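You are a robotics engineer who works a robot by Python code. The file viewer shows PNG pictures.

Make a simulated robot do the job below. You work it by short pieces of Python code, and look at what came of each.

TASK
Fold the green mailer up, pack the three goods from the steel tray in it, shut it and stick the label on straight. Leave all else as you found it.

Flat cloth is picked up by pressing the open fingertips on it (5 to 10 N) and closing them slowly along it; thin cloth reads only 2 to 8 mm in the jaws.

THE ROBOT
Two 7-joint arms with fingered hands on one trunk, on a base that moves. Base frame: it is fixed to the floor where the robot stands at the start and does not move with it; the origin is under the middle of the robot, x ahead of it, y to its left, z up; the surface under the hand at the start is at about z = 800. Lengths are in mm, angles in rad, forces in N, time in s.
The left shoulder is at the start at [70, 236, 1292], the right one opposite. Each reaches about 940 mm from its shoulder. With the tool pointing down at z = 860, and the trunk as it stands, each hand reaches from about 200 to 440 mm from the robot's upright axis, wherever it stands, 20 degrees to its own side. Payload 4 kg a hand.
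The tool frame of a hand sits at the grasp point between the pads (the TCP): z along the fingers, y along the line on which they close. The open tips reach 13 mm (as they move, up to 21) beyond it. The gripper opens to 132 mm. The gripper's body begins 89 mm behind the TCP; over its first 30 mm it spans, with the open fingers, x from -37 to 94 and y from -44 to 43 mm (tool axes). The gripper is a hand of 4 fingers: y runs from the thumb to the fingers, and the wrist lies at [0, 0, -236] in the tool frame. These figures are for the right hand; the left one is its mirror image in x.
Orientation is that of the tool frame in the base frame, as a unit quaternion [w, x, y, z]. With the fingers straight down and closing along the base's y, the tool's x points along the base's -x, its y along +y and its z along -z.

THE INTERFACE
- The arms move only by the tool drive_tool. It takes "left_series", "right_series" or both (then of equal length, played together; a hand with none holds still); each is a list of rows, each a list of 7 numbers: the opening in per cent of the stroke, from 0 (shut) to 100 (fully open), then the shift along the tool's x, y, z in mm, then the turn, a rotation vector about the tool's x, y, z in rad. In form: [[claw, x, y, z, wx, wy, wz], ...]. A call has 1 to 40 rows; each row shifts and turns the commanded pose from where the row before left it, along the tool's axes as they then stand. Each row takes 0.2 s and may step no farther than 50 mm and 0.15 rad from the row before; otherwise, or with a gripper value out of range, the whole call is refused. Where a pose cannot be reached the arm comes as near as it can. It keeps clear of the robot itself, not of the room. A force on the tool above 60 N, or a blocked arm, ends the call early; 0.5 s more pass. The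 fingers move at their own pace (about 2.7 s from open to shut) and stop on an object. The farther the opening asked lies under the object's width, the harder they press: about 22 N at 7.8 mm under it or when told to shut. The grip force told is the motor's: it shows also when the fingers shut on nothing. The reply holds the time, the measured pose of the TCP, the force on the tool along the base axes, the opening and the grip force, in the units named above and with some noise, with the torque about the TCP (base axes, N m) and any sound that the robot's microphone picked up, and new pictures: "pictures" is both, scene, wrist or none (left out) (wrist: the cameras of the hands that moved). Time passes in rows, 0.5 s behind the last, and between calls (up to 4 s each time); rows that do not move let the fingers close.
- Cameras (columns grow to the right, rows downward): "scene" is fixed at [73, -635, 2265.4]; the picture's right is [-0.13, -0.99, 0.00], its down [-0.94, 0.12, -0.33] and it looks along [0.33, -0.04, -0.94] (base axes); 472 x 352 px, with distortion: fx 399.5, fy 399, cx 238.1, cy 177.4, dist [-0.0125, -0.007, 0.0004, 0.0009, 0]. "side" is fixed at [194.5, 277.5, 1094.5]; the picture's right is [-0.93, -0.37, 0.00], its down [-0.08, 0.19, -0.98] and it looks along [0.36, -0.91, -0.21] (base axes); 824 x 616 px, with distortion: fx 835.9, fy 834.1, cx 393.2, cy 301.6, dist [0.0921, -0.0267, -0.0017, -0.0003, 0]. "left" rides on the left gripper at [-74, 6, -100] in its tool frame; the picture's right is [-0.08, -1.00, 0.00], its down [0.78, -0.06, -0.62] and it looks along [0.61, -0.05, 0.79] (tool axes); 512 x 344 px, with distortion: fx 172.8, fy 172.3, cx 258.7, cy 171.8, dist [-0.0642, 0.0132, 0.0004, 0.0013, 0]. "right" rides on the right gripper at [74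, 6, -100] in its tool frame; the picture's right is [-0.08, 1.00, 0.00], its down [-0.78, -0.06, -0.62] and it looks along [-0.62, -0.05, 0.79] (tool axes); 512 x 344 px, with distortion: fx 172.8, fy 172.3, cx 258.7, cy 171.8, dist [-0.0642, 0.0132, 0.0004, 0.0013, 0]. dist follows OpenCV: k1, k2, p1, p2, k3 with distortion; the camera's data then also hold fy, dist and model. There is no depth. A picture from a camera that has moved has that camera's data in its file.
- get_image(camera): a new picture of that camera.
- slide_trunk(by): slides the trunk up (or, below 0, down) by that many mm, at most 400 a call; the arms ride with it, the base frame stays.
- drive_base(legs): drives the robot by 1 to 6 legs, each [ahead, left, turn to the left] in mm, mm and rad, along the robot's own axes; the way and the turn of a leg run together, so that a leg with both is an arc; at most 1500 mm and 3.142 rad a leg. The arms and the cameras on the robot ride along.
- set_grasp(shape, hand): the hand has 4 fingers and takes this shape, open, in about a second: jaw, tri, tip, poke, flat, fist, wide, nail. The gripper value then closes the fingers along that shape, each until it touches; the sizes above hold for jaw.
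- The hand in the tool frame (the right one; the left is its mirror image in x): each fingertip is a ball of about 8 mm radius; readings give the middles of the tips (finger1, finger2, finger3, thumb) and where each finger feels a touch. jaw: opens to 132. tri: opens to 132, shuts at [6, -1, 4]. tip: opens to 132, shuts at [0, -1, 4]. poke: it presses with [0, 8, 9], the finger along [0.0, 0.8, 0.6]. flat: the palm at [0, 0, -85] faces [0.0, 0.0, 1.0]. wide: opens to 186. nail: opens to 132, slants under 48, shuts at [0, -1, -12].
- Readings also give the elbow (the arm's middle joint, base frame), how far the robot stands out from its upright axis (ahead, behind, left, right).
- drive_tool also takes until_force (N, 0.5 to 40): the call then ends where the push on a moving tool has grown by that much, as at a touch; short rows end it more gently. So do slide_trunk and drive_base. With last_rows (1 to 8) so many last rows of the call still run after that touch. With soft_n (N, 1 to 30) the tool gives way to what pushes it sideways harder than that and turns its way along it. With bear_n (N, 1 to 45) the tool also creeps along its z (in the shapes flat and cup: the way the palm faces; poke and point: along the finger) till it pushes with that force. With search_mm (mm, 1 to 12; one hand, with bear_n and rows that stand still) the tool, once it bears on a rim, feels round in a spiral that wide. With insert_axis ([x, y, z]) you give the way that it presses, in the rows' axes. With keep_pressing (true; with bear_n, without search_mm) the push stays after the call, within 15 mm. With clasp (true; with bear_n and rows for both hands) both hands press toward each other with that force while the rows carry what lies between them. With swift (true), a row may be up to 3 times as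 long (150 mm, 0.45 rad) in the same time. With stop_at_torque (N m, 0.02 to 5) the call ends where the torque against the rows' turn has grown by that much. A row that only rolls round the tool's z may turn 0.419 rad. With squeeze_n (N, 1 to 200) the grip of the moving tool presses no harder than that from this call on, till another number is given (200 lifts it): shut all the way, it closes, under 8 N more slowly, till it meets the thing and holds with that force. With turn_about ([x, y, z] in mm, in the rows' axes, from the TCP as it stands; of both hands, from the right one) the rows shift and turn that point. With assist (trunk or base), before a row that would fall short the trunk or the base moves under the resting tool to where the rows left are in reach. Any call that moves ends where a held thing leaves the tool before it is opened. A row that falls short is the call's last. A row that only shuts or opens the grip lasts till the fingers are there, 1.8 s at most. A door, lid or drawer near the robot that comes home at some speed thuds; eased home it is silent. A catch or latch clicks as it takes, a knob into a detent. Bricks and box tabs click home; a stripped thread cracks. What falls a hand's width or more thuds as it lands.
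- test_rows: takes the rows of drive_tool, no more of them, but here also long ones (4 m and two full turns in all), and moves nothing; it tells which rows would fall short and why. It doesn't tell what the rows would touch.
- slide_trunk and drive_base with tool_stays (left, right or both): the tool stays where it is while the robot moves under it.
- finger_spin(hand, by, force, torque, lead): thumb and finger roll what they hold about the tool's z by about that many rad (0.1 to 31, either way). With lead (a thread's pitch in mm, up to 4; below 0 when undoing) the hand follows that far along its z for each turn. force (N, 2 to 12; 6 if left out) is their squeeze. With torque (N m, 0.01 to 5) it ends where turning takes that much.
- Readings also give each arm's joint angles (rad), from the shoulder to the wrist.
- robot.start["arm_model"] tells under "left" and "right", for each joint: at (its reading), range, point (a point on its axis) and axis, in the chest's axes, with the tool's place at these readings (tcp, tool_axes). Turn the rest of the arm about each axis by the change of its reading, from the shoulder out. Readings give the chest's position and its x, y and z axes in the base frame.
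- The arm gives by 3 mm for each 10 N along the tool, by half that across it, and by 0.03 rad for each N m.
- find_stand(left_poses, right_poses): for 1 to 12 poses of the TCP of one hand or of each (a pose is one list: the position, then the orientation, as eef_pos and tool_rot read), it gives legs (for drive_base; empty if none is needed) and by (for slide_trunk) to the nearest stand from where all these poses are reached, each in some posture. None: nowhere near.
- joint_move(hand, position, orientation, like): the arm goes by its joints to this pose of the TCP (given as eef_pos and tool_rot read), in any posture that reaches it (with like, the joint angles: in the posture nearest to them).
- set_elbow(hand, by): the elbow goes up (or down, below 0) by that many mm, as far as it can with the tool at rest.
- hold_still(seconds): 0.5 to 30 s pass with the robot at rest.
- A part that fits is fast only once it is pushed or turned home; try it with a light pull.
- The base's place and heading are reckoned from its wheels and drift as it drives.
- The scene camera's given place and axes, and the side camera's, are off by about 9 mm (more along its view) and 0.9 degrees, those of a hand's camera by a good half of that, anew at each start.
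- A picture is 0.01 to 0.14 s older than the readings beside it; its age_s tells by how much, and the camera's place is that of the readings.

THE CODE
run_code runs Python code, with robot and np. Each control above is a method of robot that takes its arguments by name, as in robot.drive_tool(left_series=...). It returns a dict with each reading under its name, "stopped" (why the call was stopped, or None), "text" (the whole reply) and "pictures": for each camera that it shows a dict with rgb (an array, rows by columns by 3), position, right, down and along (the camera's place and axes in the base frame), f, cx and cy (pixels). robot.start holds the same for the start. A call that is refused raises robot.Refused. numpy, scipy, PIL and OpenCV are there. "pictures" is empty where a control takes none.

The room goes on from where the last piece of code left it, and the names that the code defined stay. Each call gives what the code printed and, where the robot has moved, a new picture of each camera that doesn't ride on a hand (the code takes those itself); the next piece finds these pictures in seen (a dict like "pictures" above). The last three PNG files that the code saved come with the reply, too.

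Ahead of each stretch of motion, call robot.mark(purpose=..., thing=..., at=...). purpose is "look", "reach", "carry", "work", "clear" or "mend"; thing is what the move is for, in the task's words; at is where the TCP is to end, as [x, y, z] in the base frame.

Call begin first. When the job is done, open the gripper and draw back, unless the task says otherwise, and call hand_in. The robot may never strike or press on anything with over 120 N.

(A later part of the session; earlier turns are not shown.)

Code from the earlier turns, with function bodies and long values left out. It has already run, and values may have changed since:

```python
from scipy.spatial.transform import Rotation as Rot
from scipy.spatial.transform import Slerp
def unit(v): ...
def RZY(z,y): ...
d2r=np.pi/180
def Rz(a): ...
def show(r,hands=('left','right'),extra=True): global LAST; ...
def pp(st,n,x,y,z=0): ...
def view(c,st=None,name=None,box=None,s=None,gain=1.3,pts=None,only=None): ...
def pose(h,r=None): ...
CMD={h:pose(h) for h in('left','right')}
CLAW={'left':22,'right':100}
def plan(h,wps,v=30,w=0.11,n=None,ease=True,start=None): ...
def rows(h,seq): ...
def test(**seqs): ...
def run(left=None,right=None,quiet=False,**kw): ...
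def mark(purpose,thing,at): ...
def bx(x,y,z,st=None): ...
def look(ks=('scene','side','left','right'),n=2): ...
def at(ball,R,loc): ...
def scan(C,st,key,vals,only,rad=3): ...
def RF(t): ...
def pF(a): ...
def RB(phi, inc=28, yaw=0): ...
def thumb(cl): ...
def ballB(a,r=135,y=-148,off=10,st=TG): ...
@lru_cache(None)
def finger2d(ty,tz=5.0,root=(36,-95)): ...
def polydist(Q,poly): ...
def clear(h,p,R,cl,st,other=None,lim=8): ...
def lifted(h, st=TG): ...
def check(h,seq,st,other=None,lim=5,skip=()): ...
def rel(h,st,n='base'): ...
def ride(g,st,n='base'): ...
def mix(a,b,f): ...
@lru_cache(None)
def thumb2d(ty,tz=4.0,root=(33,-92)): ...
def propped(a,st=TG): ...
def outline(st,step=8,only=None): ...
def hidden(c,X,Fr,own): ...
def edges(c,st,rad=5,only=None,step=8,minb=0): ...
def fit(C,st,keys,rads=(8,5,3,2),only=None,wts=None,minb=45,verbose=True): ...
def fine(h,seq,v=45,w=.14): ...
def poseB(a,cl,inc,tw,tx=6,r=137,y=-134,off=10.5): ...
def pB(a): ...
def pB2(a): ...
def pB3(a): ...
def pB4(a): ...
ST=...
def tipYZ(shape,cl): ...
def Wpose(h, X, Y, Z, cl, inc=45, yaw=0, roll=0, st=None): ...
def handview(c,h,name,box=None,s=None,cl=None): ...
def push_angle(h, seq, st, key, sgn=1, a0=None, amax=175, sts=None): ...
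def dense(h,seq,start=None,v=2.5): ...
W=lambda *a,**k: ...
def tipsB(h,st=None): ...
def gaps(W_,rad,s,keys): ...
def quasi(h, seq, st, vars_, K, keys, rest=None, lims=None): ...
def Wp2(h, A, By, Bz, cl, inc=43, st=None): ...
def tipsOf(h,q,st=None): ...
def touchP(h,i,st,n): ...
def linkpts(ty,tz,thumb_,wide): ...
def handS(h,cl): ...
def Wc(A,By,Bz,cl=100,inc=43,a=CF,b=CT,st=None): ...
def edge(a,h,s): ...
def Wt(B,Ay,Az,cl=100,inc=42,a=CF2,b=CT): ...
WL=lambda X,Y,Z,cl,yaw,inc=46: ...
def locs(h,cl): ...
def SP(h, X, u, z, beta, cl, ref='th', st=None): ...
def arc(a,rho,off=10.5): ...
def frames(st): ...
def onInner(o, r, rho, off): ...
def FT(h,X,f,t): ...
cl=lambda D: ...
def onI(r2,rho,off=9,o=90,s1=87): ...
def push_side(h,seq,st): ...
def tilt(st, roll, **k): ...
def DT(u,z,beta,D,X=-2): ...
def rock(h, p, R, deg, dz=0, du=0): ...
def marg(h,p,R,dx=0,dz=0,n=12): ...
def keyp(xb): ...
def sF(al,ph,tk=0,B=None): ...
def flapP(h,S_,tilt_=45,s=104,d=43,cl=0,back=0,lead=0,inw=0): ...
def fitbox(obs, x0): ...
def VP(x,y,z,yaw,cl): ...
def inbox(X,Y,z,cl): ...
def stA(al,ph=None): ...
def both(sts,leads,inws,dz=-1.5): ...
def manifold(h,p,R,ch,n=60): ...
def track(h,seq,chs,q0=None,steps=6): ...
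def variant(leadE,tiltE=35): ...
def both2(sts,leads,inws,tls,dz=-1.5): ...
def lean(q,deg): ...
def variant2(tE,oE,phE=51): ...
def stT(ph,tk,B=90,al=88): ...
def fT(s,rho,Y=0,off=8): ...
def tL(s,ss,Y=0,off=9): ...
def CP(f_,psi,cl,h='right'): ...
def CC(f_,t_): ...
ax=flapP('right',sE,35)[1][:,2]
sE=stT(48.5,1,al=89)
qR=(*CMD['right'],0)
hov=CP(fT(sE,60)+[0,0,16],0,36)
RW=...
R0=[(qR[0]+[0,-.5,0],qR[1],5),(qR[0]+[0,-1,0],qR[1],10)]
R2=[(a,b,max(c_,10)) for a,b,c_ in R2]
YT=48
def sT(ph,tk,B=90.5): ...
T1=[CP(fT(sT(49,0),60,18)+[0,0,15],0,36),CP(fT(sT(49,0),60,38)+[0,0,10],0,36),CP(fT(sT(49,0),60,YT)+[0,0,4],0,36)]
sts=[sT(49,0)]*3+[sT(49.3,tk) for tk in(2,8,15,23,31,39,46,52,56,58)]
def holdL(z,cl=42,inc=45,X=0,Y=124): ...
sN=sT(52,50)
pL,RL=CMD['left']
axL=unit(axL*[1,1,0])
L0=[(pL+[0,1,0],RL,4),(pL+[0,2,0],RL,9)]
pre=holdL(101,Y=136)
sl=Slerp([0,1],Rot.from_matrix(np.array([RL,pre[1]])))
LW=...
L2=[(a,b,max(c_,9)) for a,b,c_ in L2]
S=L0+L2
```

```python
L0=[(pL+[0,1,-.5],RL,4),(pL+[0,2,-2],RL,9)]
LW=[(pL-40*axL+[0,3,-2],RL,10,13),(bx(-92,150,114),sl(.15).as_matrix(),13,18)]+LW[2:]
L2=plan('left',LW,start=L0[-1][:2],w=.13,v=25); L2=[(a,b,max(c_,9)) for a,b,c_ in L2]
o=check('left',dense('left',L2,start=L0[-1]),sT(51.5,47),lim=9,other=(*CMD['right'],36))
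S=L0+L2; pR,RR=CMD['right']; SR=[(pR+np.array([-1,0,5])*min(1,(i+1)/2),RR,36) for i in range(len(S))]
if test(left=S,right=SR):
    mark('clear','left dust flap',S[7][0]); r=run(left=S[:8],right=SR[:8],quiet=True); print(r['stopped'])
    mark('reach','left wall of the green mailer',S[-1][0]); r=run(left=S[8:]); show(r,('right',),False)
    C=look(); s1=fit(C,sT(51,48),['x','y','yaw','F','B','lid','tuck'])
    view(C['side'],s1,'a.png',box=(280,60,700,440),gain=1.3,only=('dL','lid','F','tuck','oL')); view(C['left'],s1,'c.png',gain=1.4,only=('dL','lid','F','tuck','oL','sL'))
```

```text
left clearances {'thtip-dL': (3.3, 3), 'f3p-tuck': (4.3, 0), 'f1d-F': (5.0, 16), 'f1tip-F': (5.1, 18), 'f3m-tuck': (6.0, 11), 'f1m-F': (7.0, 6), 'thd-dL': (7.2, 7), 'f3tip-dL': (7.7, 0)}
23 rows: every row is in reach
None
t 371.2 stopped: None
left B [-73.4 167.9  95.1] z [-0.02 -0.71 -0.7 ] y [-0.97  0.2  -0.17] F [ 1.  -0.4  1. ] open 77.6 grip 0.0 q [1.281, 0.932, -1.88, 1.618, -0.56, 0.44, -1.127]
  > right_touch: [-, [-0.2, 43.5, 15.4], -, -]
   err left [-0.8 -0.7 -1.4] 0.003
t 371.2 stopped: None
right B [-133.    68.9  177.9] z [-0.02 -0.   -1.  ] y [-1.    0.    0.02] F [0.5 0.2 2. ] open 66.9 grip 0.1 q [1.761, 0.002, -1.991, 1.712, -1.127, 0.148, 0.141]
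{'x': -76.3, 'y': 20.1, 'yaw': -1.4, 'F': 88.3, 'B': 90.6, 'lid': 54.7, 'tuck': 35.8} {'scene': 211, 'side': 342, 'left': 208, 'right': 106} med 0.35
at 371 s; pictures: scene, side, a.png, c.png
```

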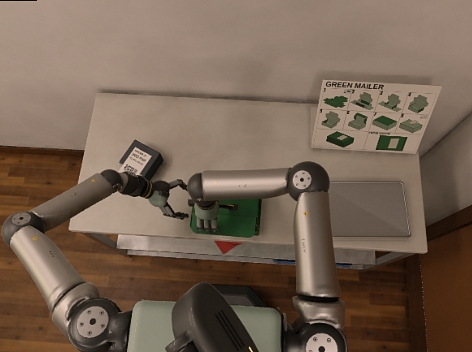

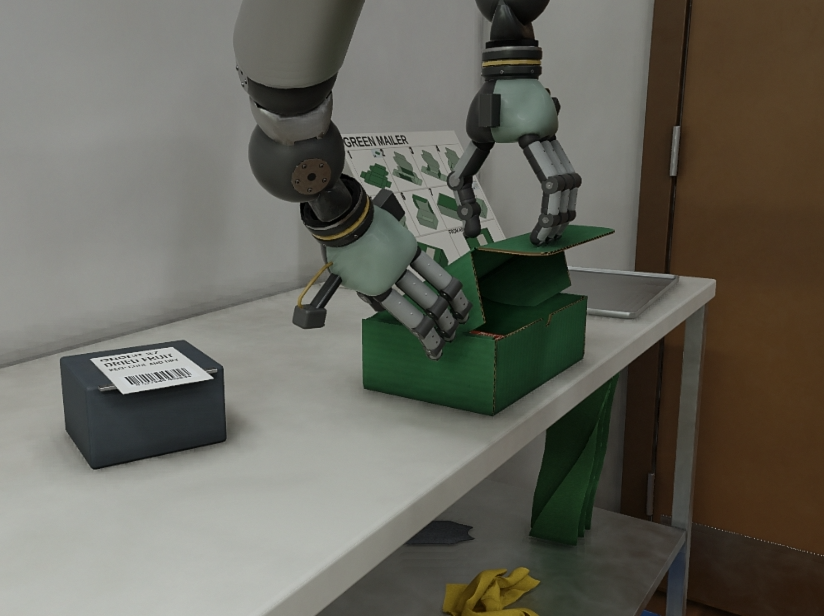

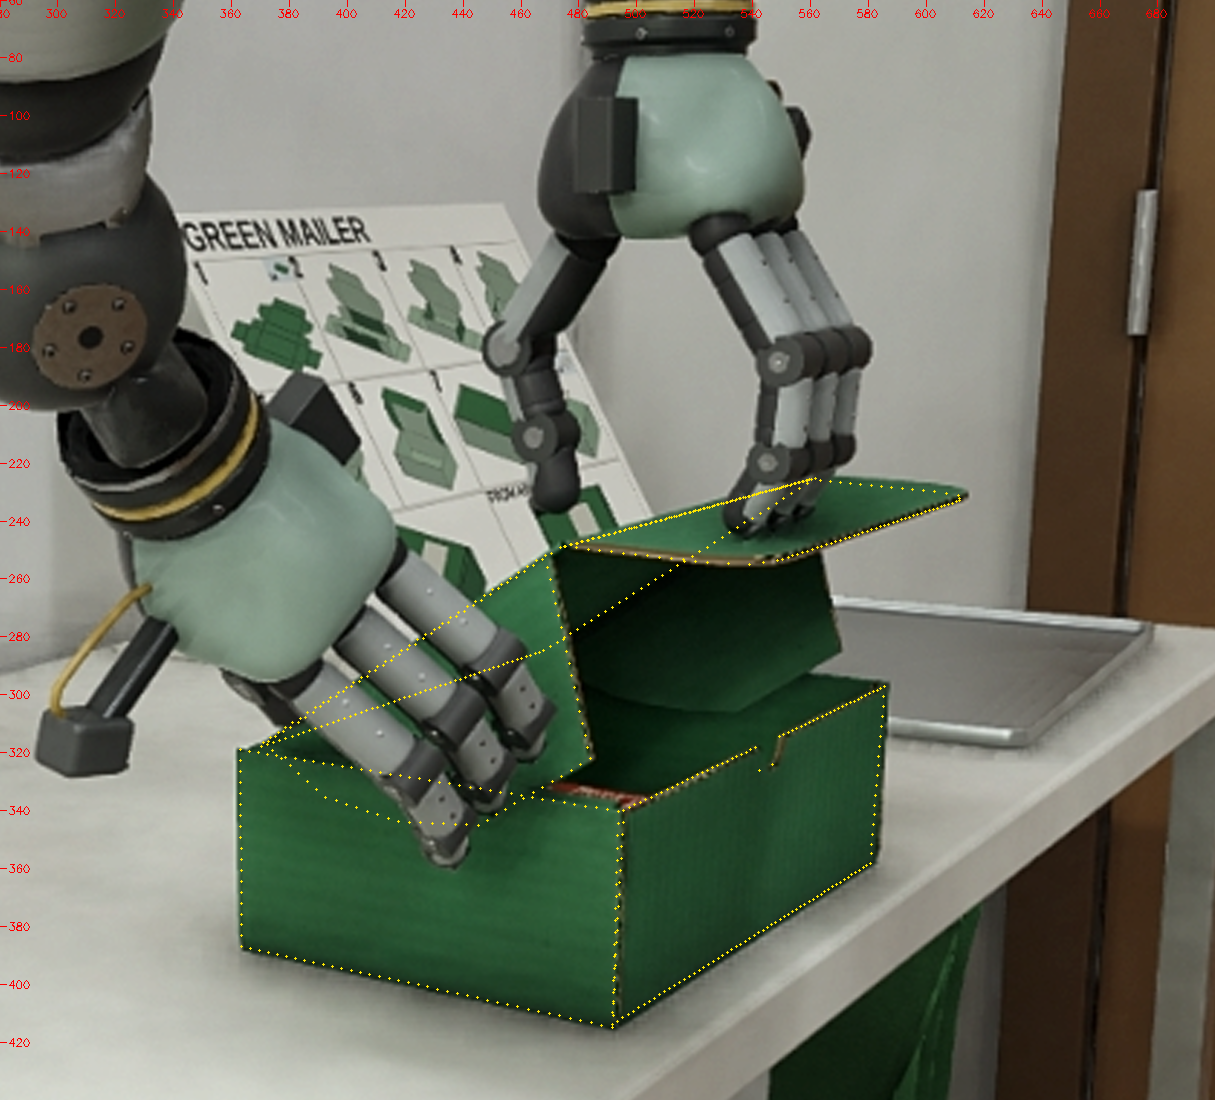

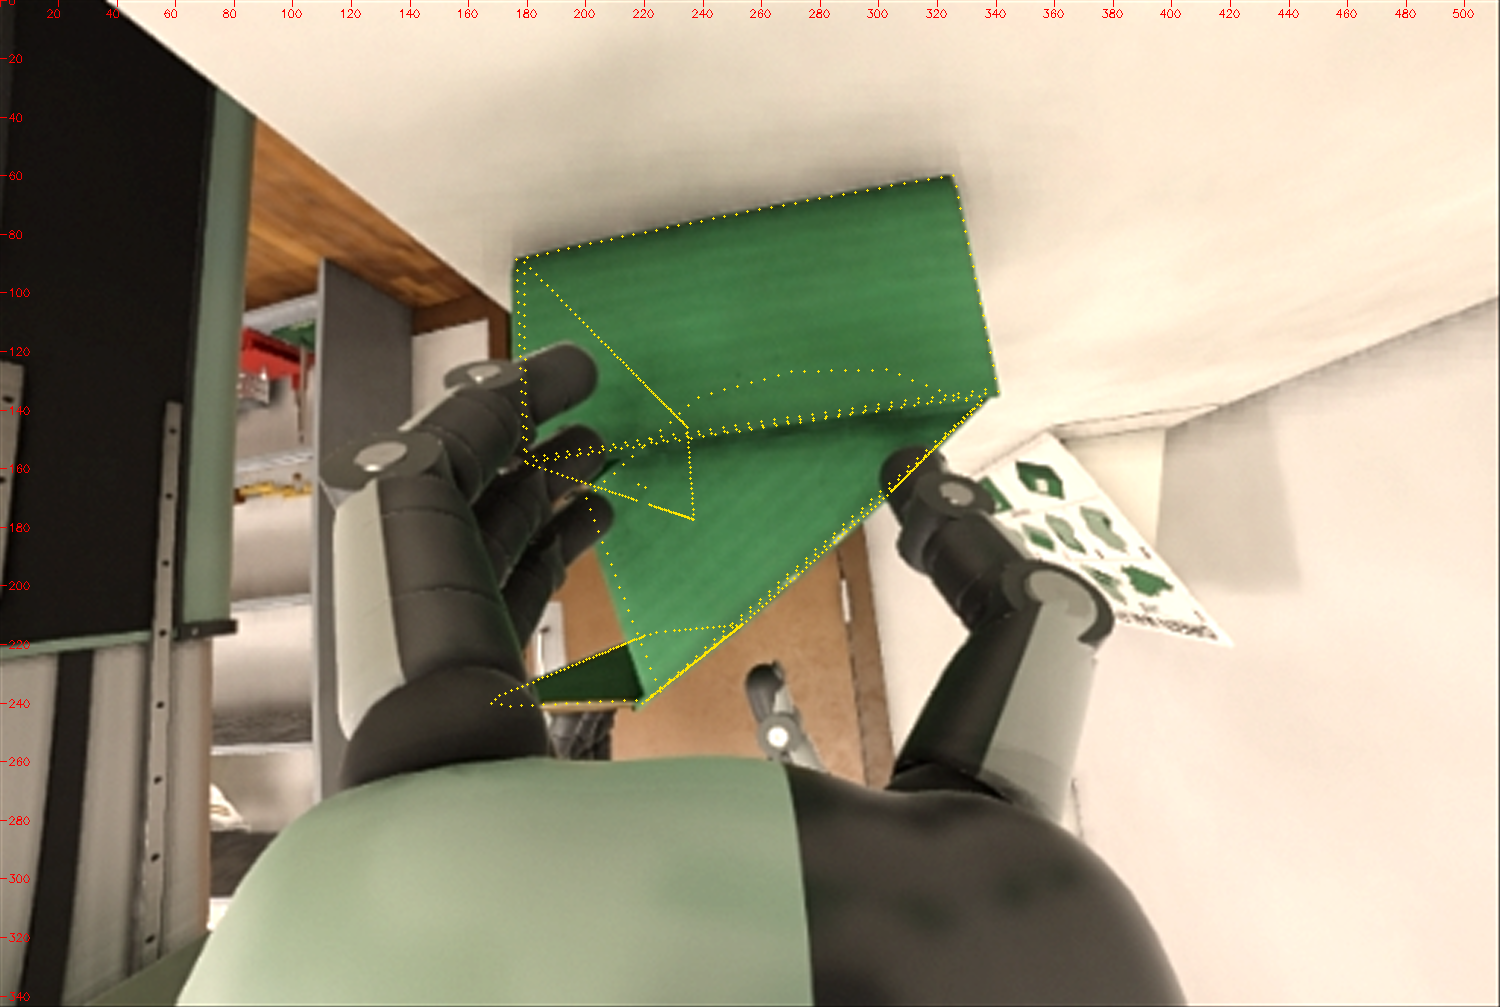

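```python
ST.update(x=-76.6,y=20.3,yaw=-1.4,F=88.4)
S=plan('left',[holdL(96,Y=125)+(8,),holdL(88,Y=124)+(5,),holdL(83,Y=124)+(2,)])
mark('reach','left wall of the green mailer',S[-1][0]); r=run(left=S); print(tipsB('left'))
sC=sT(55,36); print('finger on tuck',touchP('right',1,sC,'tuck'))
for psi in(-12,-18,-24,-30):
    q=CP(fT(sC,62,YT,10),psi,30); print(psi,tipsOf('right',q)['thtip'],end=' '); test(right=[q,CP(fT(sT(55,60),60,YT,8),psi,30)])
C=look(); s1=fit(C,sC,['x','y','yaw','F','B','lid','tuck']); view(C['left'],s1,'c.png',gain=1.4,only=('dL','F','oL','sL'));view(C['right'],s1,'b.png',gain=1.4,only=('lid','tuck'))
```

```text
t 373.0 stopped: None
left B [-72.4 155.2  81.9] z [-0.03 -0.71 -0.7 ] y [-0.97  0.19 -0.16] F [-1.7  2.5 10.2] open 78.1 grip 0.1 q [1.246, 0.888, -1.874, 1.58, -0.538, 0.438, -1.122]
  > left_touch: [-, -, [17.6, 49.7, 14.1], [-2.4, -54.5, 13.7]]
  > right_touch: [-, [0.0, 43.7, 14.0], -, -]
   err left [-1.1 -0.2  3.4] 0.012
[[-39.  155.2  55.1]
 [-45.  139.3  70.1]
 [-49.9 123.4  86.5]
 [ 48.8 124.1  87.1]]
finger on tuck [363.6  46.2  -2.6]
-12 [-38.0, 48.0, 160.0] 2 rows: every row is in reach
-18 [-40.0, 48.0, 153.0] 2 rows: every row is in reach
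-24 [-43.0, 48.0, 145.0] 2 rows: every row is in reach
-30 [-46.0, 48.0, 139.0] 2 rows: every row is in reach
{'x': -76.3, 'y': 19.9, 'yaw': -1.4, 'F': 88.3, 'B': 91.4, 'lid': 53.9, 'tuck': 34.9} {'scene': 199, 'side': 304, 'left': 108, 'right': 106} med 0.28
at 373 s; pictures: scene, side, c.png, b.png
```

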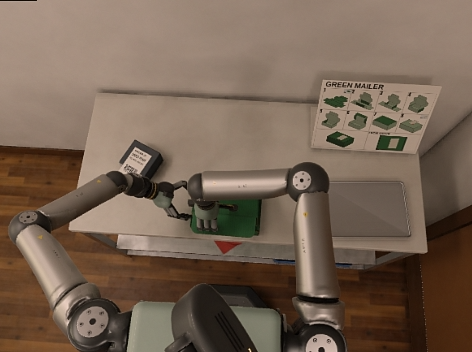

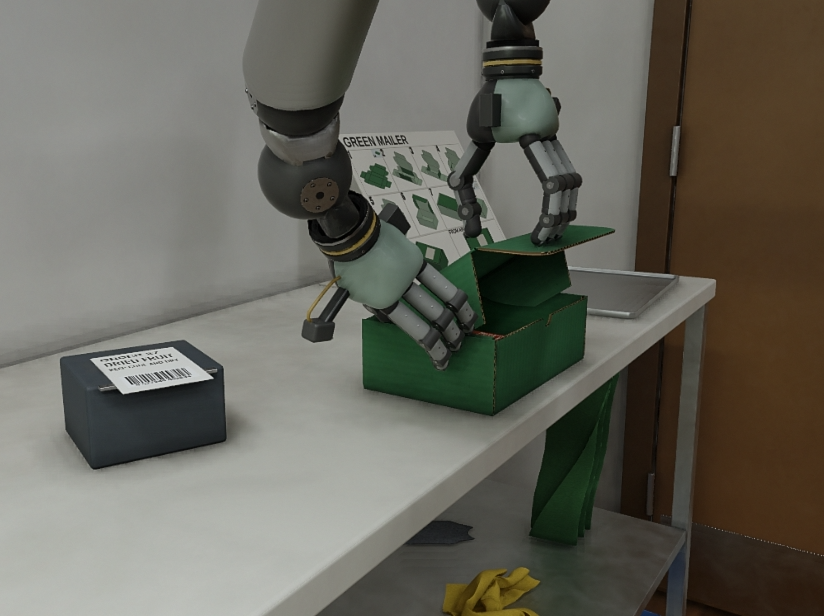

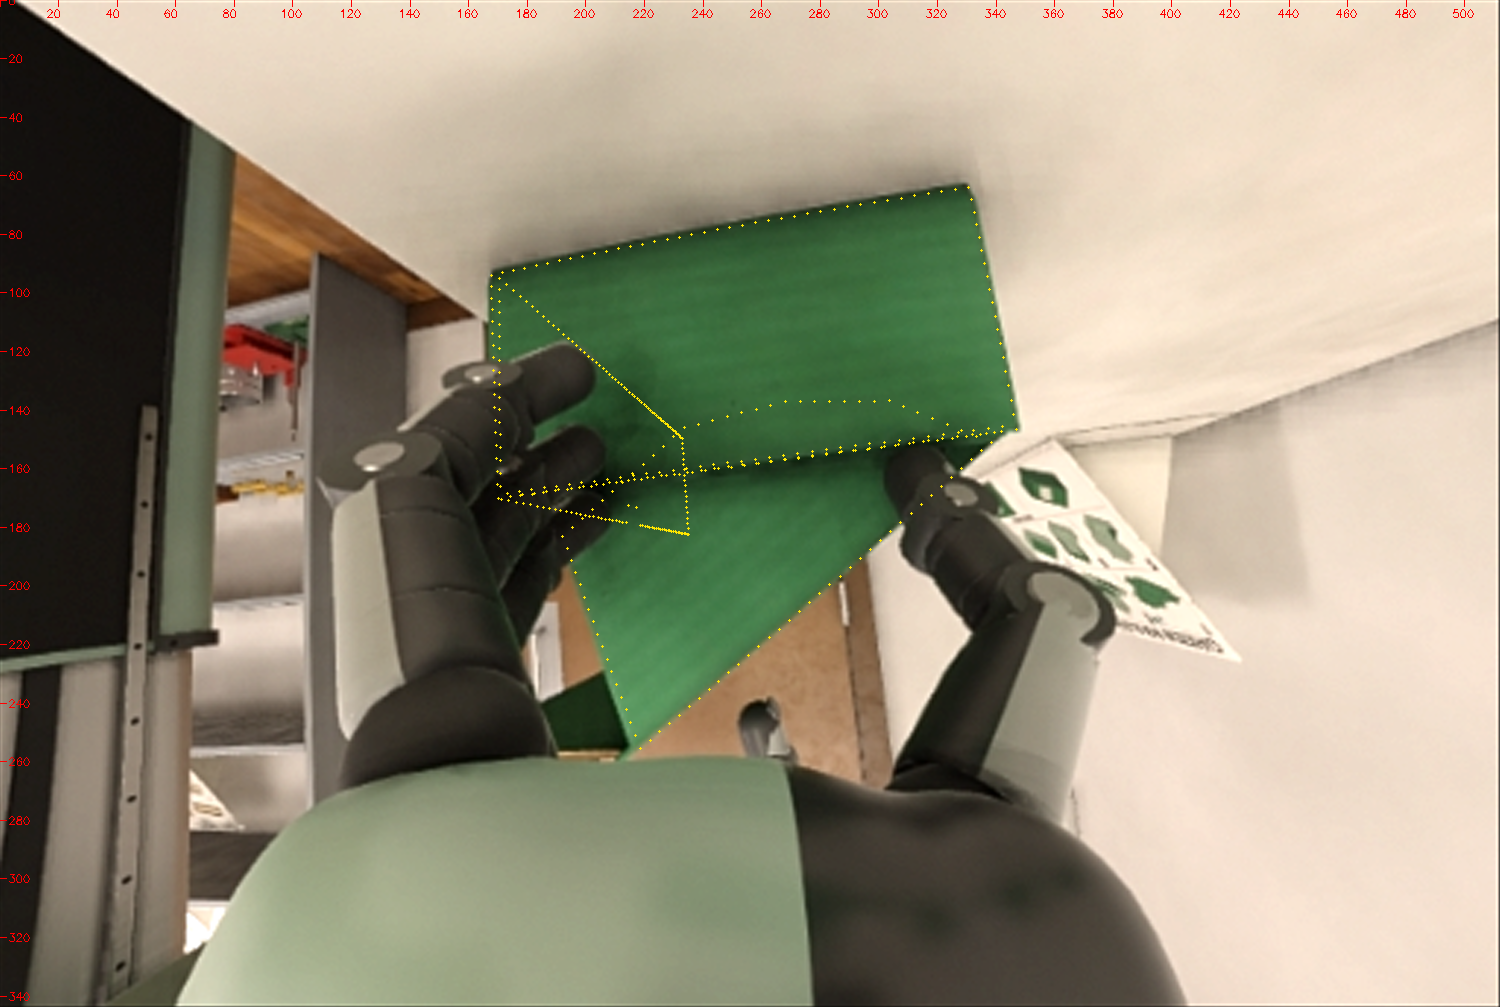

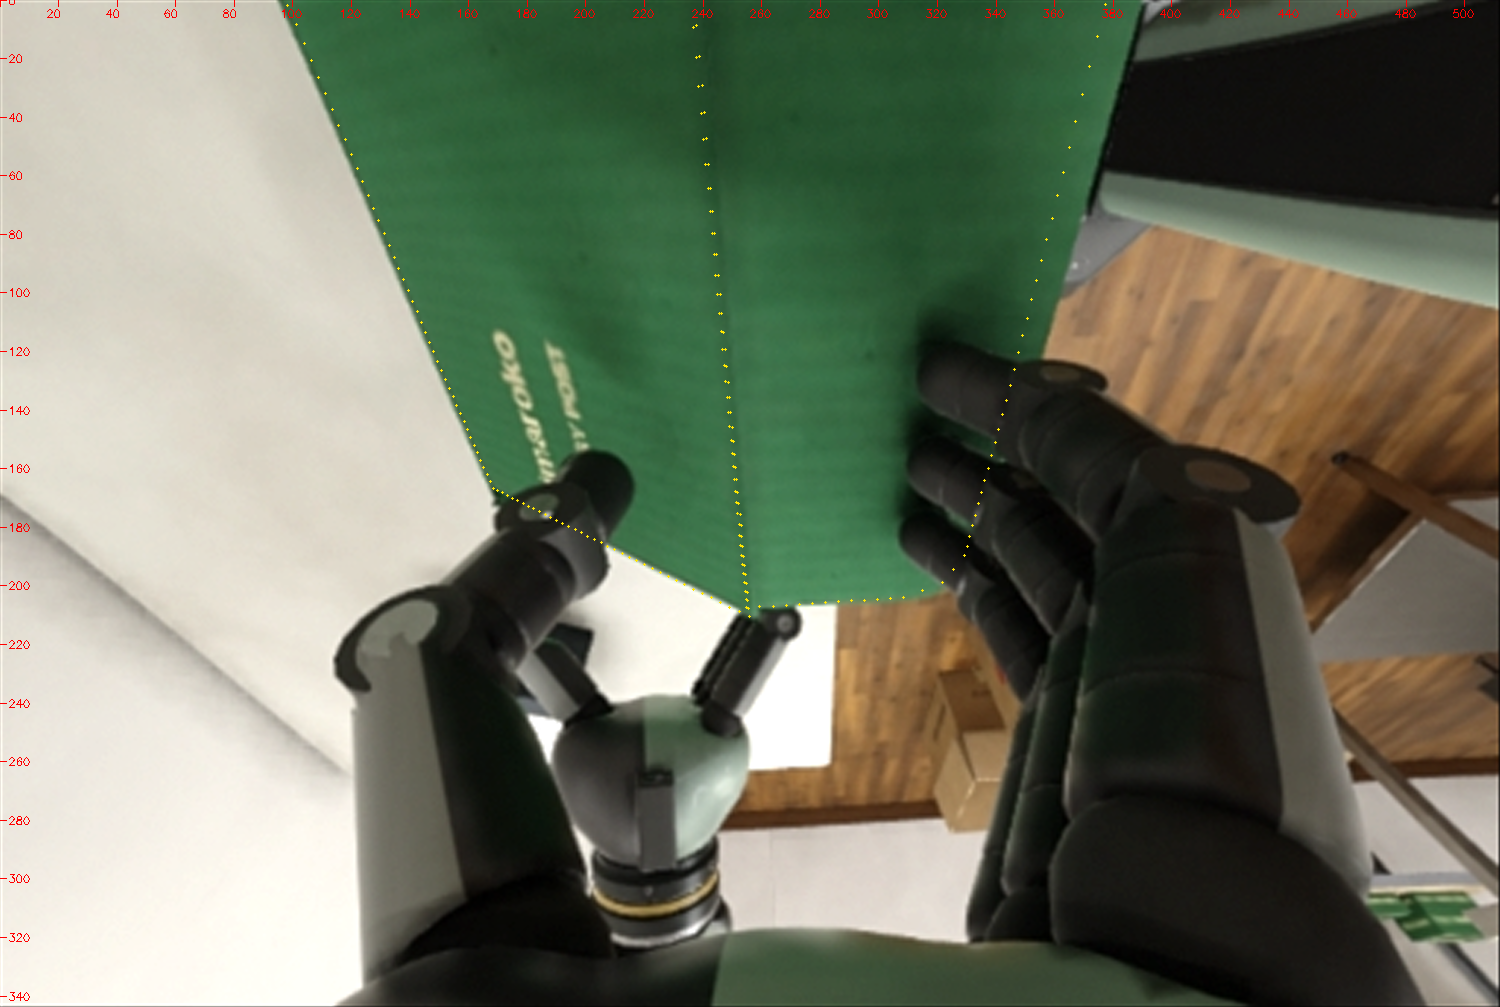

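```python
for cl_ in(20,30,36,45,55,65,72,80):
    J=linkpts(*tipYZ('wide',cl_),False,True); d=J[3]-J[2]; print(cl_,'distal lean',round(np.degrees(np.arctan2(-d[0],d[1]))),end='; ')
print()
ST.update(x=-76.3,y=20,yaw=-1.4,F=88.3)
print(tipsB('right'))
for ph,tk,ss in((55,34,62),(55,45,64),(55,55,66),(55,65,70),(55,75,76),(56,85,84),(57,95,92),(59,103,100),(62,106,106),(66,103,110)):
    s=sT(ph,tk); q=CC(fT(s,58,YT),tL(s,ss,YT,13)); J=linkpts(*tipYZ('wide',q[2]),False,True); d=J[3]-J[2]; a=np.degrees(np.arctan2(-d[0],d[1])); psi=np.degrees(np.arcsin((Rz(-ST['yaw'])@q[1])[0,2]))
    print(ph,tk,'psi',round(psi),'cl',round(q[2]),'pad margin',round(ph+tk-90-psi-a-3),{k:v for k,v in clear('right',*q,s,(*pose('left'),42),8).items() if 'f1' not in k and 'f3' not in k})
```

```text
20 distal lean 46; 30 distal lean 42; 36 distal lean 38; 45 distal lean 31; 55 distal lean 21; 65 distal lean 10; 72 distal lean 2; 80 distal lean -8; 
[[ -99.5   23.7  174.2]
 [ -99.2   46.2  174.1]
 [-101.    70.3  174.2]
 [ -16.1   48.6  173.2]]
55 34 psi -20 cl 71 pad margin 13 {'thtip-lid': 5.0, 'f2tip-tuck': 0.3, 'f2d-tuck': 4.6}
55 45 psi -15 cl 68 pad margin 17 {'thtip-lid': 4.5, 'f2tip-tuck': -0.1, 'f2d-tuck': 4.1}
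55 55 psi -11 cl 65 pad margin 19 {'thtip-lid': 4.4, 'f2tip-tuck': -0.2, 'f2d-tuck': 3.9}
55 65 psi -7 cl 61 pad margin 19 {'thtip-lid': 4.4, 'f2tip-tuck': -0.1, 'f2d-tuck': 4.0}
55 75 psi -1 cl 56 pad margin 18 {'thtip-lid': 4.7, 'f2tip-tuck': 0.2, 'f2d-tuck': 4.4}
56 85 psi 7 cl 49 pad margin 14 {'thtip-lid': 4.3, 'f2tip-tuck': -0.1, 'f2d-tuck': 4.2}
57 95 psi 15 cl 43 pad margin 11 {'thtip-lid': 4.4, 'f2tip-tuck': 0.2, 'f2d-tuck': 4.5}
59 103 psi 25 cl 37 pad margin 7 {'thtip-lid': 3.8, 'thd-lid': 7.8, 'f2tip-tuck': -0.3, 'f2d-tuck': 4.1}
62 106 psi 33 cl 35 pad margin 3 {'thtip-lid': 4.2, 'f2tip-tuck': 0.2, 'f2d-tuck': 4.6}
66 103 psi 38 cl 35 pad margin -1 {'f2tip-F': -2.0, 'f2d-F': 0.5, 'thtip-lid': 4.3, 'f2tip-tuck': 0.2, 'f2d-tuck': 4.7}
at 373 s; pictures: none, as the robot has not moved
```

```python
sC=sT(55,34.5); f0=fT(sC,54,YT-1)+[0,0,1.5]
qE=CC(f0,tL(sC,66,YT-1,14)); psiE=np.degrees(np.arcsin((Rz(-ST['yaw'])@qE[1])[0,2])); print(psiE,qE[2])
A_=[CP(f0,-1+(psiE+1)*k,36+(qE[2]-36)*k) for k in(.14,.32,.5,.68,.86,1)]
sts=[sC]*6
for ph,tk,ss in((54.7,39,66),(54.5,46,66),(54.5,53,67),(54.5,60,69),(54.5,67,72),(54.7,74,76),(55,81,82),(55.5,87,87),(56,93,92),(56.5,98,96),(57,101,99)):
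    s=sT(ph,tk); sts.append(s); A_.append(CC(fT(s,np.interp(tk,[35,100],[54,52]),YT-1),tL(s,ss,YT-1,13)))
check('right',A_,sts,lim=10,other=(*pose('left'),42)); print(max(np.linalg.norm(r_[4:]) for r_ in rows('right',A_)))
if test(right=A_):
    mark('work','tuck flap',A_[-1][0]); r=run(right=A_[:12]); show(r,('left',),False); print(tipsB('right'))
    C=look(); s1=fit(C,sts[11],['x','y','yaw','F','B','lid','tuck'])
    view(C['side'],s1,'a.png',box=(400,150,650,400),gain=1.5,only=('dL','lid','F','tuck')); view(C['right'],s1,'c.png',gain=1.4,only=('lid','F','tuck'))
```

```text
-19.95818135429597 66.86545417432974
right clearances {'f1tip-tuck': (-0.2, 14), 'f2tip-tuck': (-0.2, 14), 'f3tip-tuck': (-0.2, 14), 'thtip-lid': (4.0, 16), 'f1d-tuck': (4.1, 8), 'f2d-tuck': (4.1, 8), 'f3d-tuck': (4.1, 8), 'thd-lid': (8.3, 16)}
0.08644542864845302
17 rows: every row is in reach
t 375.9 stopped: None
right B [-111.6   66.7  141.4] z [-0.06  0.   -1.  ] y [-1.    0.02  0.06] F [-0.7 -0.   2.6] open 102.4 grip 18.4 q [1.682, -0.019, -2.04, 1.557, -1.096, 0.176, 0.042]
  > left_touch: [-, -, [20.2, 49.7, 13.8], [-6.2, -55.3, 12.6]]
  > right_touch: [[22.7, 53.9, 14.0], [0.0, 54.3, 13.7], [-18.9, 57.6, 13.4], -]
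   err right [-1.  -1.2  1. ] 0.001
t 375.9 stopped: None
left B [-72.1 155.5  81.4] z [-0.03 -0.71 -0.7 ] y [-0.96  0.2  -0.17] F [-0.3  2.2 10.1] open 78.7 grip 0.0 q [1.246, 0.887, -1.876, 1.576, -0.538, 0.438, -1.133]
[[-91.1  22.8 138.8]
 [-93.2  45.5 137.8]
 [-91.6  68.9 139.2]
 [  7.7  46.1 133.9]]
{'x': -76.1, 'y': 19.5, 'yaw': -1.4, 'F': 88.5, 'B': 89.9, 'lid': 56.4, 'tuck': 79.0} {'scene': 277, 'side': 265, 'left': 96, 'right': 58} med 0.44
at 376 s; pictures: scene, side, a.png, c.png
```

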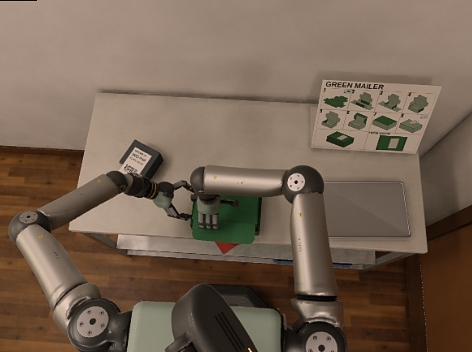

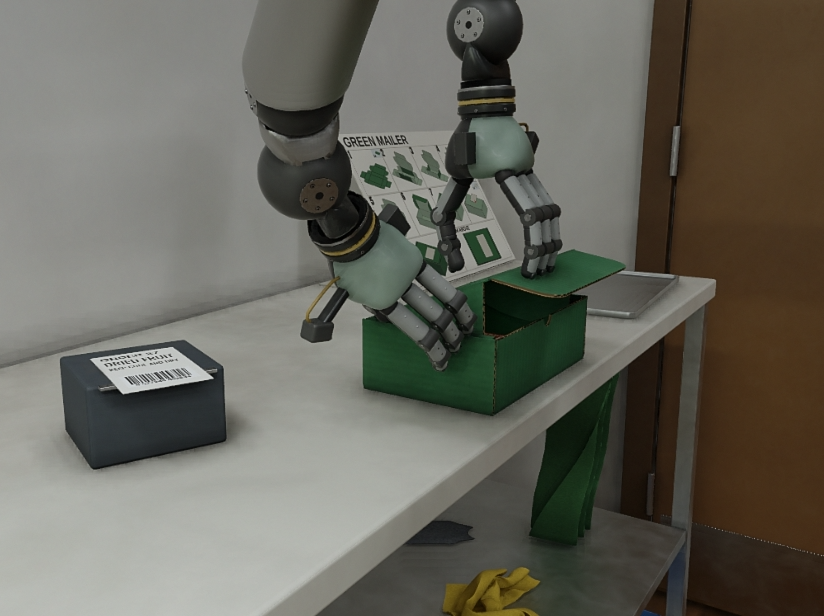

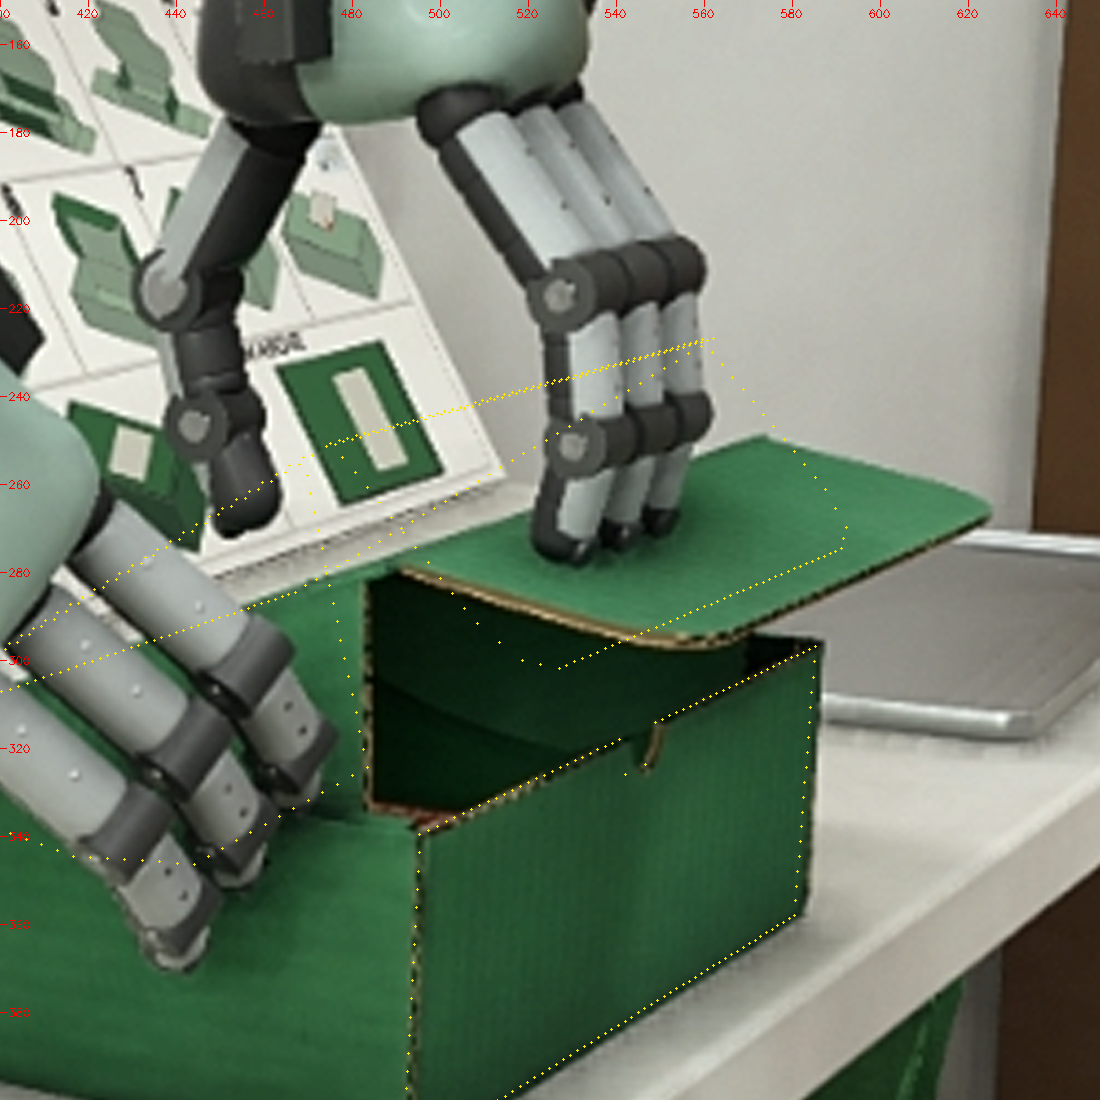

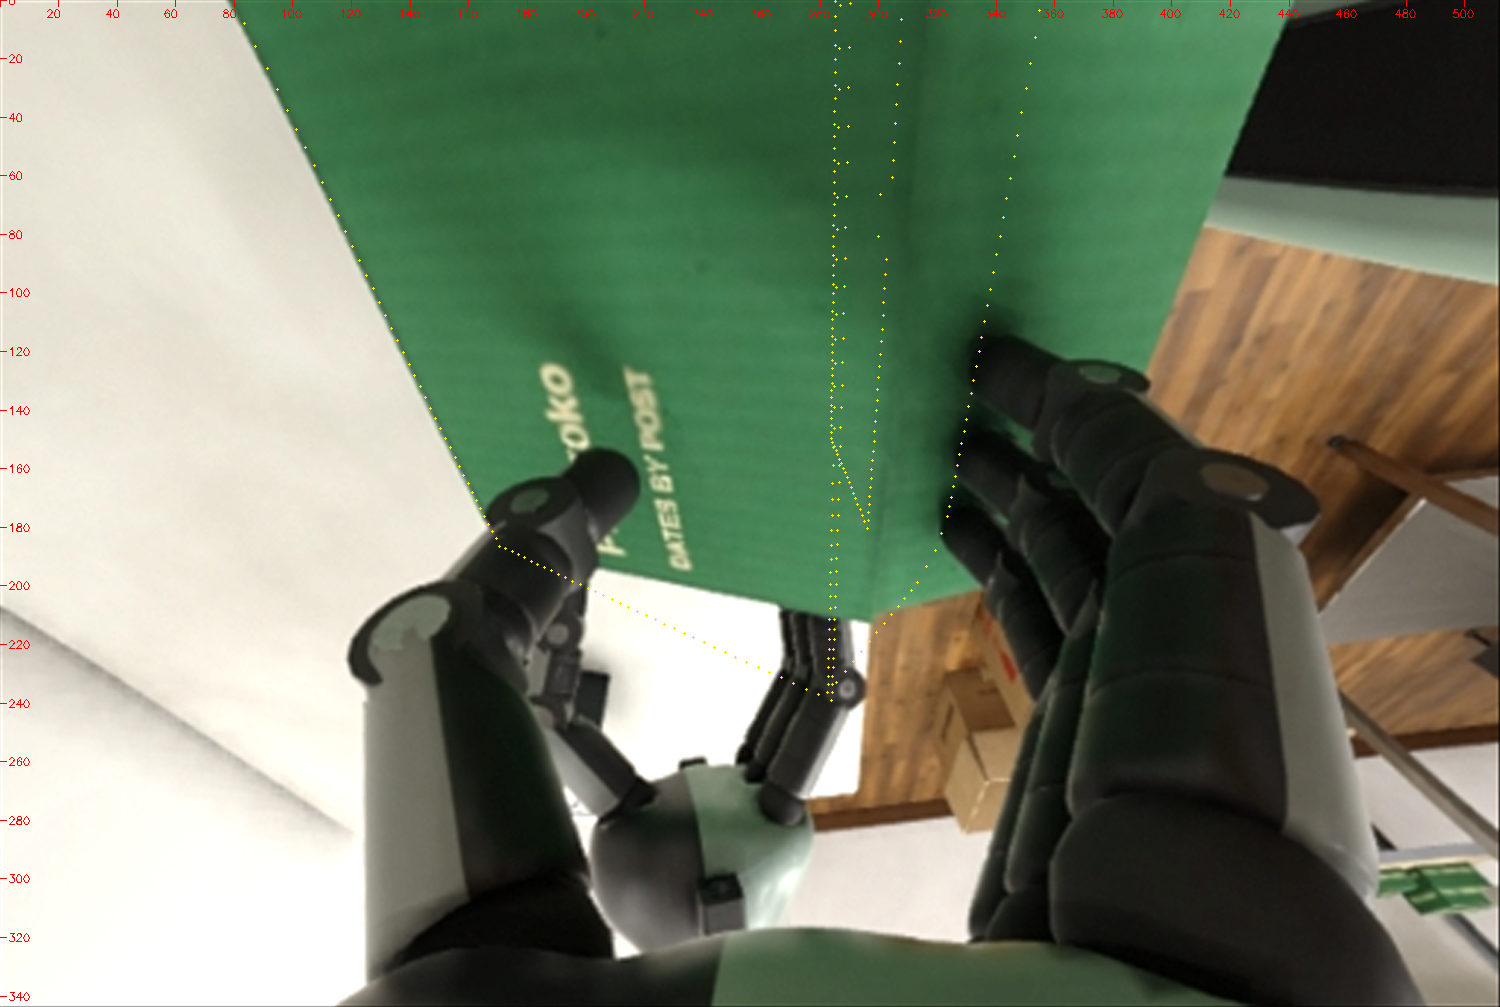

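```python
s1=fit(C,sT(69,33),['x','y','yaw','B','lid','tuck'],rads=(12,8,5,3,2)); sC=dict(s1); ST.update(x=s1['x'],y=s1['y'],yaw=s1['yaw'])
R_,t_=frames(sC)['base']; print('edge',((pp(sC,'tuck',379,58,-2)-t_)@R_).round(1),'finger',touchP('right',1,sC,'tuck'))
YT=57; pR,RR=CMD['right']
S=[(pR+[0,0,3],RR,59),(pR+[-1,1,10],RR,59)]
S+=plan('right',[CP(bx(-118,YT-3,165),6,50)+(12,),CP(bx(-150,YT,158),14,45)+(12,)],start=S[-1][:2])
pL,RL=CMD['left']; SL=[(pL+[0,0,-min(1.8,.6*(i+1))],RL,CLAW['left']) for i in range(len(S))]
check('right',dense('right',S)[8:],sT(64,29),lim=12,other=(*pose('left'),42))
if test(left=SL,right=S):
    mark('mend','tuck flap, still outside the front wall',S[-1][0]); r=run(left=SL,right=S); print(tipsB('right'))
    C=look(n=3); s1=fit(C,sT(66,29),['x','y','yaw','B','lid','tuck'],rads=(12,8,5,3,2))
    view(C['side'],s1,'a.png',box=(400,150,650,400),gain=1.5,only=('dL','lid','F','tuck')); view(C['right'],s1,'c.png',gain=1.4,only=('lid','F','tuck'))
```

```text
{'x': -76.0, 'y': 19.2, 'yaw': -1.4, 'B': 91.0, 'lid': 66.3, 'tuck': 34.4} {'scene': 300, 'side': 301, 'left': 199, 'right': 96} med 0.37
edge [-132.8   58.   122.1] finger [337.   46.5  -2.3]
right clearances {'f1tip-tuck': (2.7, 0), 'f2tip-tuck': (2.7, 0), 'f3tip-tuck': (2.7, 0), 'f1d-tuck': (6.9, 0), 'f2d-tuck': (6.9, 0), 'f3d-tuck': (6.9, 0)}
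10 rows: every row is in reach
t 378.7 stopped: None
left B [-71.7 156.   81.1] z [-0.02 -0.72 -0.7 ] y [-0.96  0.2  -0.17] F [-2.7  3.6 12.9] open 78.0 grip 0.0 q [1.246, 0.888, -1.874, 1.58, -0.534, 0.436, -1.133]
right B [-177.8   76.5  175.3] z [ 0.24 -0.01 -0.97] y [-0.97  0.02 -0.24] F [-0.2  0.4  0.7] open 82.3 grip 0.1 q [1.785, -0.117, -1.991, 1.969, -1.204, -0.187, 0.524]
  > left_touch: [-, -, [19.3, 49.9, 13.6], [-6.2, -55.1, 12.7]]
   err left [-0.5  0.6  4.4] 0.014
   err right [-0.6 -2.2  0.4] 0.002
[[-149.9   31.5  158.6]
 [-150.8   54.4  158.3]
 [-150.4   78.4  158.5]
 [ -52.5   54.5  184.6]]
{'x': -76.0, 'y': 19.4, 'yaw': -1.3, 'B': 91.2, 'lid': 51.1, 'tuck': 57.6} {'scene': 237, 'side': 309, 'left': 109, 'right': 109} med 0.23
at 379 s; pictures: scene, side, a.png, c.png
```

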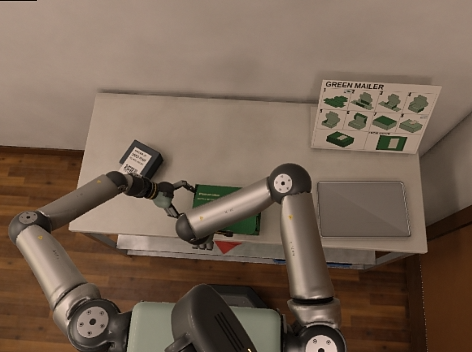

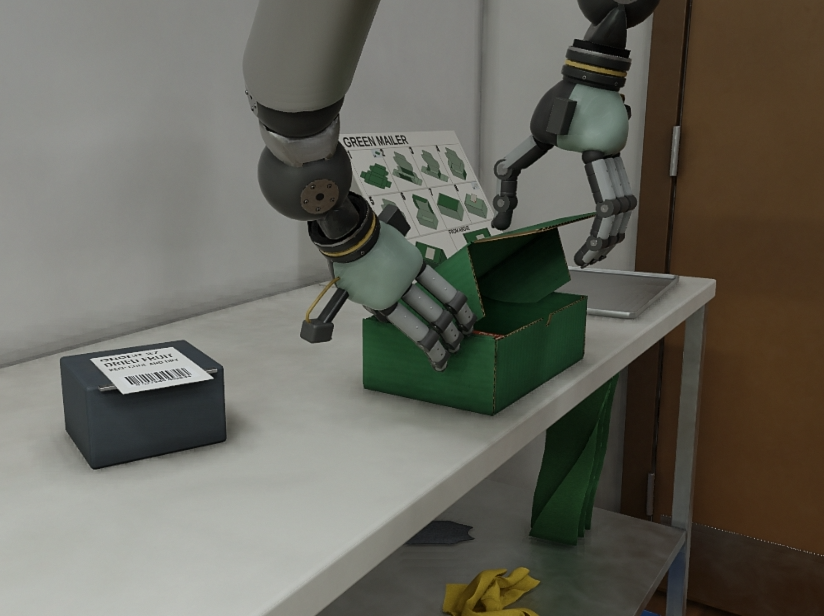

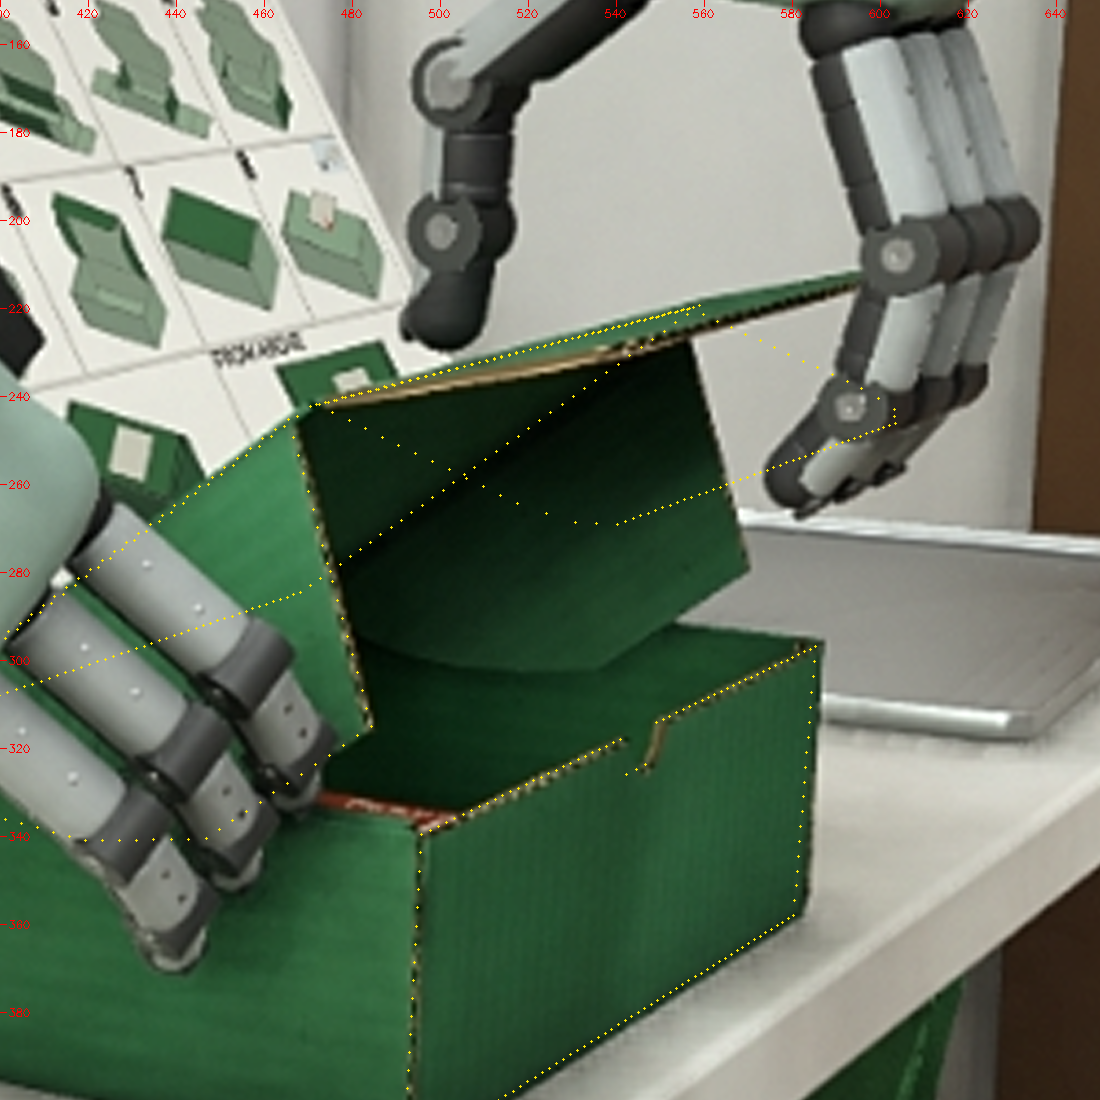

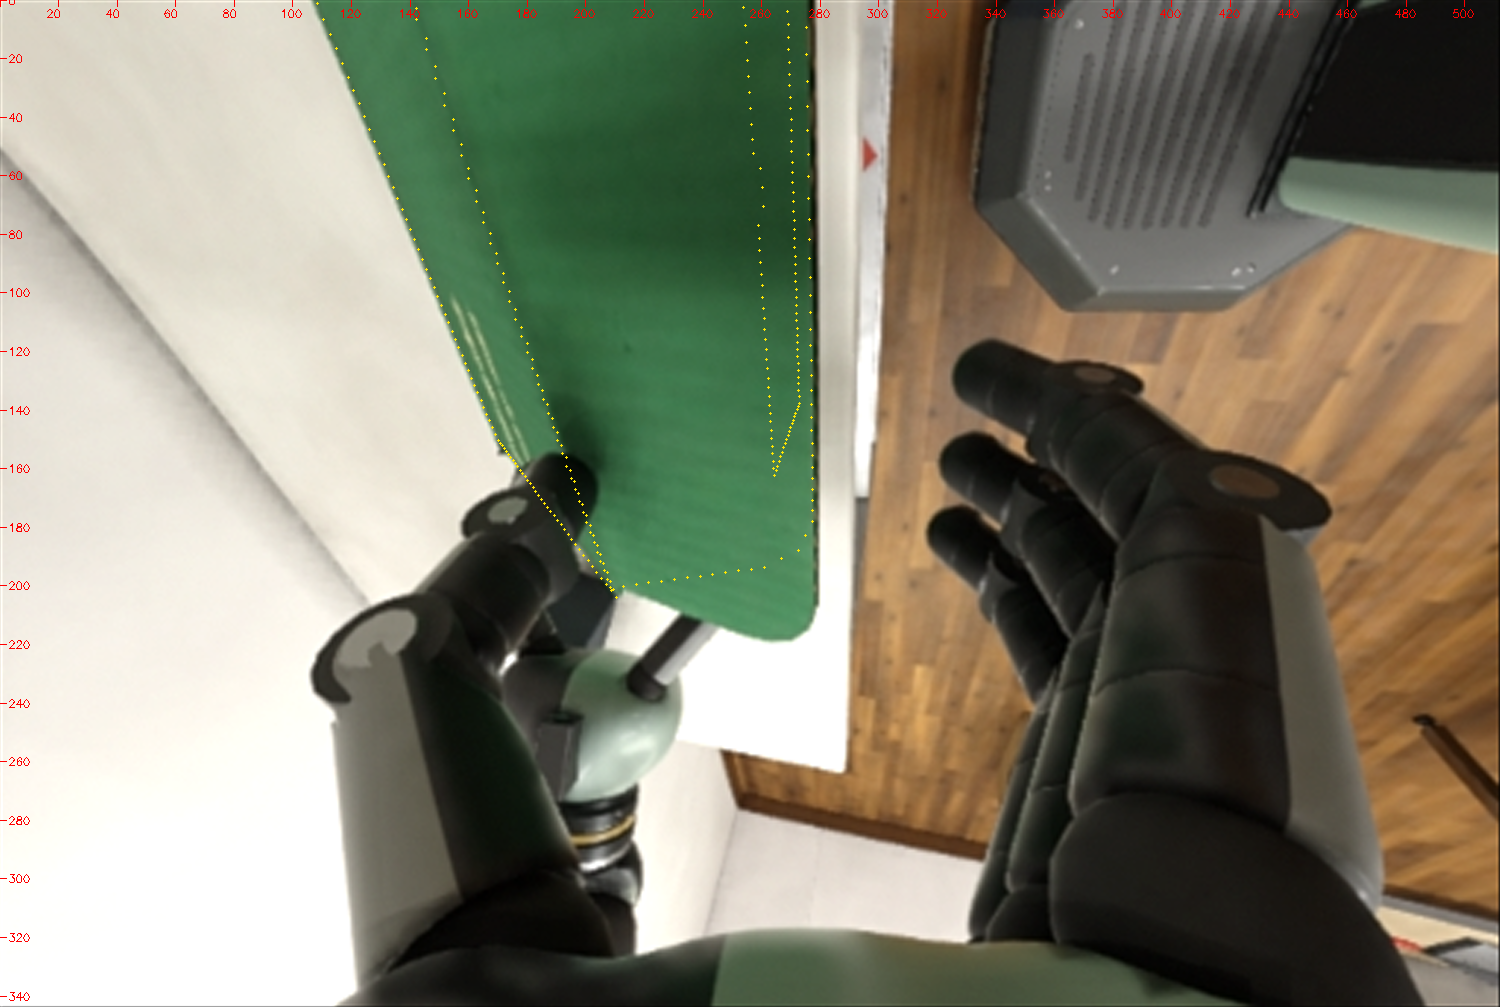

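```python
C=look()
s0=sT(52,28); print(s0)
s1=fit(C,s0,['B','lid','tuck'],rads=(6,4,3,2),only=['lid','tuck','B'])
view(C['side'],s1,'a.png'); view(C['right'],s1,'b.png'); view(C['left'],s1,'c.png')
```

```text
{'x': -75.95033923570725, 'y': 19.20330380067214, 'yaw': -1.4259348993079972, 'F': 88.3, 'B': 90.5, 'lid': 51.5, 'dR': 89, 'roll': 0, 'pitch': 0, 'z': 0, 'eBL': 90, 'eFR': 90, 'eBR': 90, 'oR': 90, 'oL': 90, 'eFL': 90, 'dL': 89, 'rL': 0, 'sL': 90, 'iL': 90, 'rR': 0, 'sR': 90, 'iR': 90, 'tuck': 28}
{'B': 91.4, 'lid': 50.6, 'tuck': 38.0} {'scene': 80, 'side': 19, 'left': 21, 'right': 99} med 0.23
at 379 s; pictures: a.png, b.png, c.png
```

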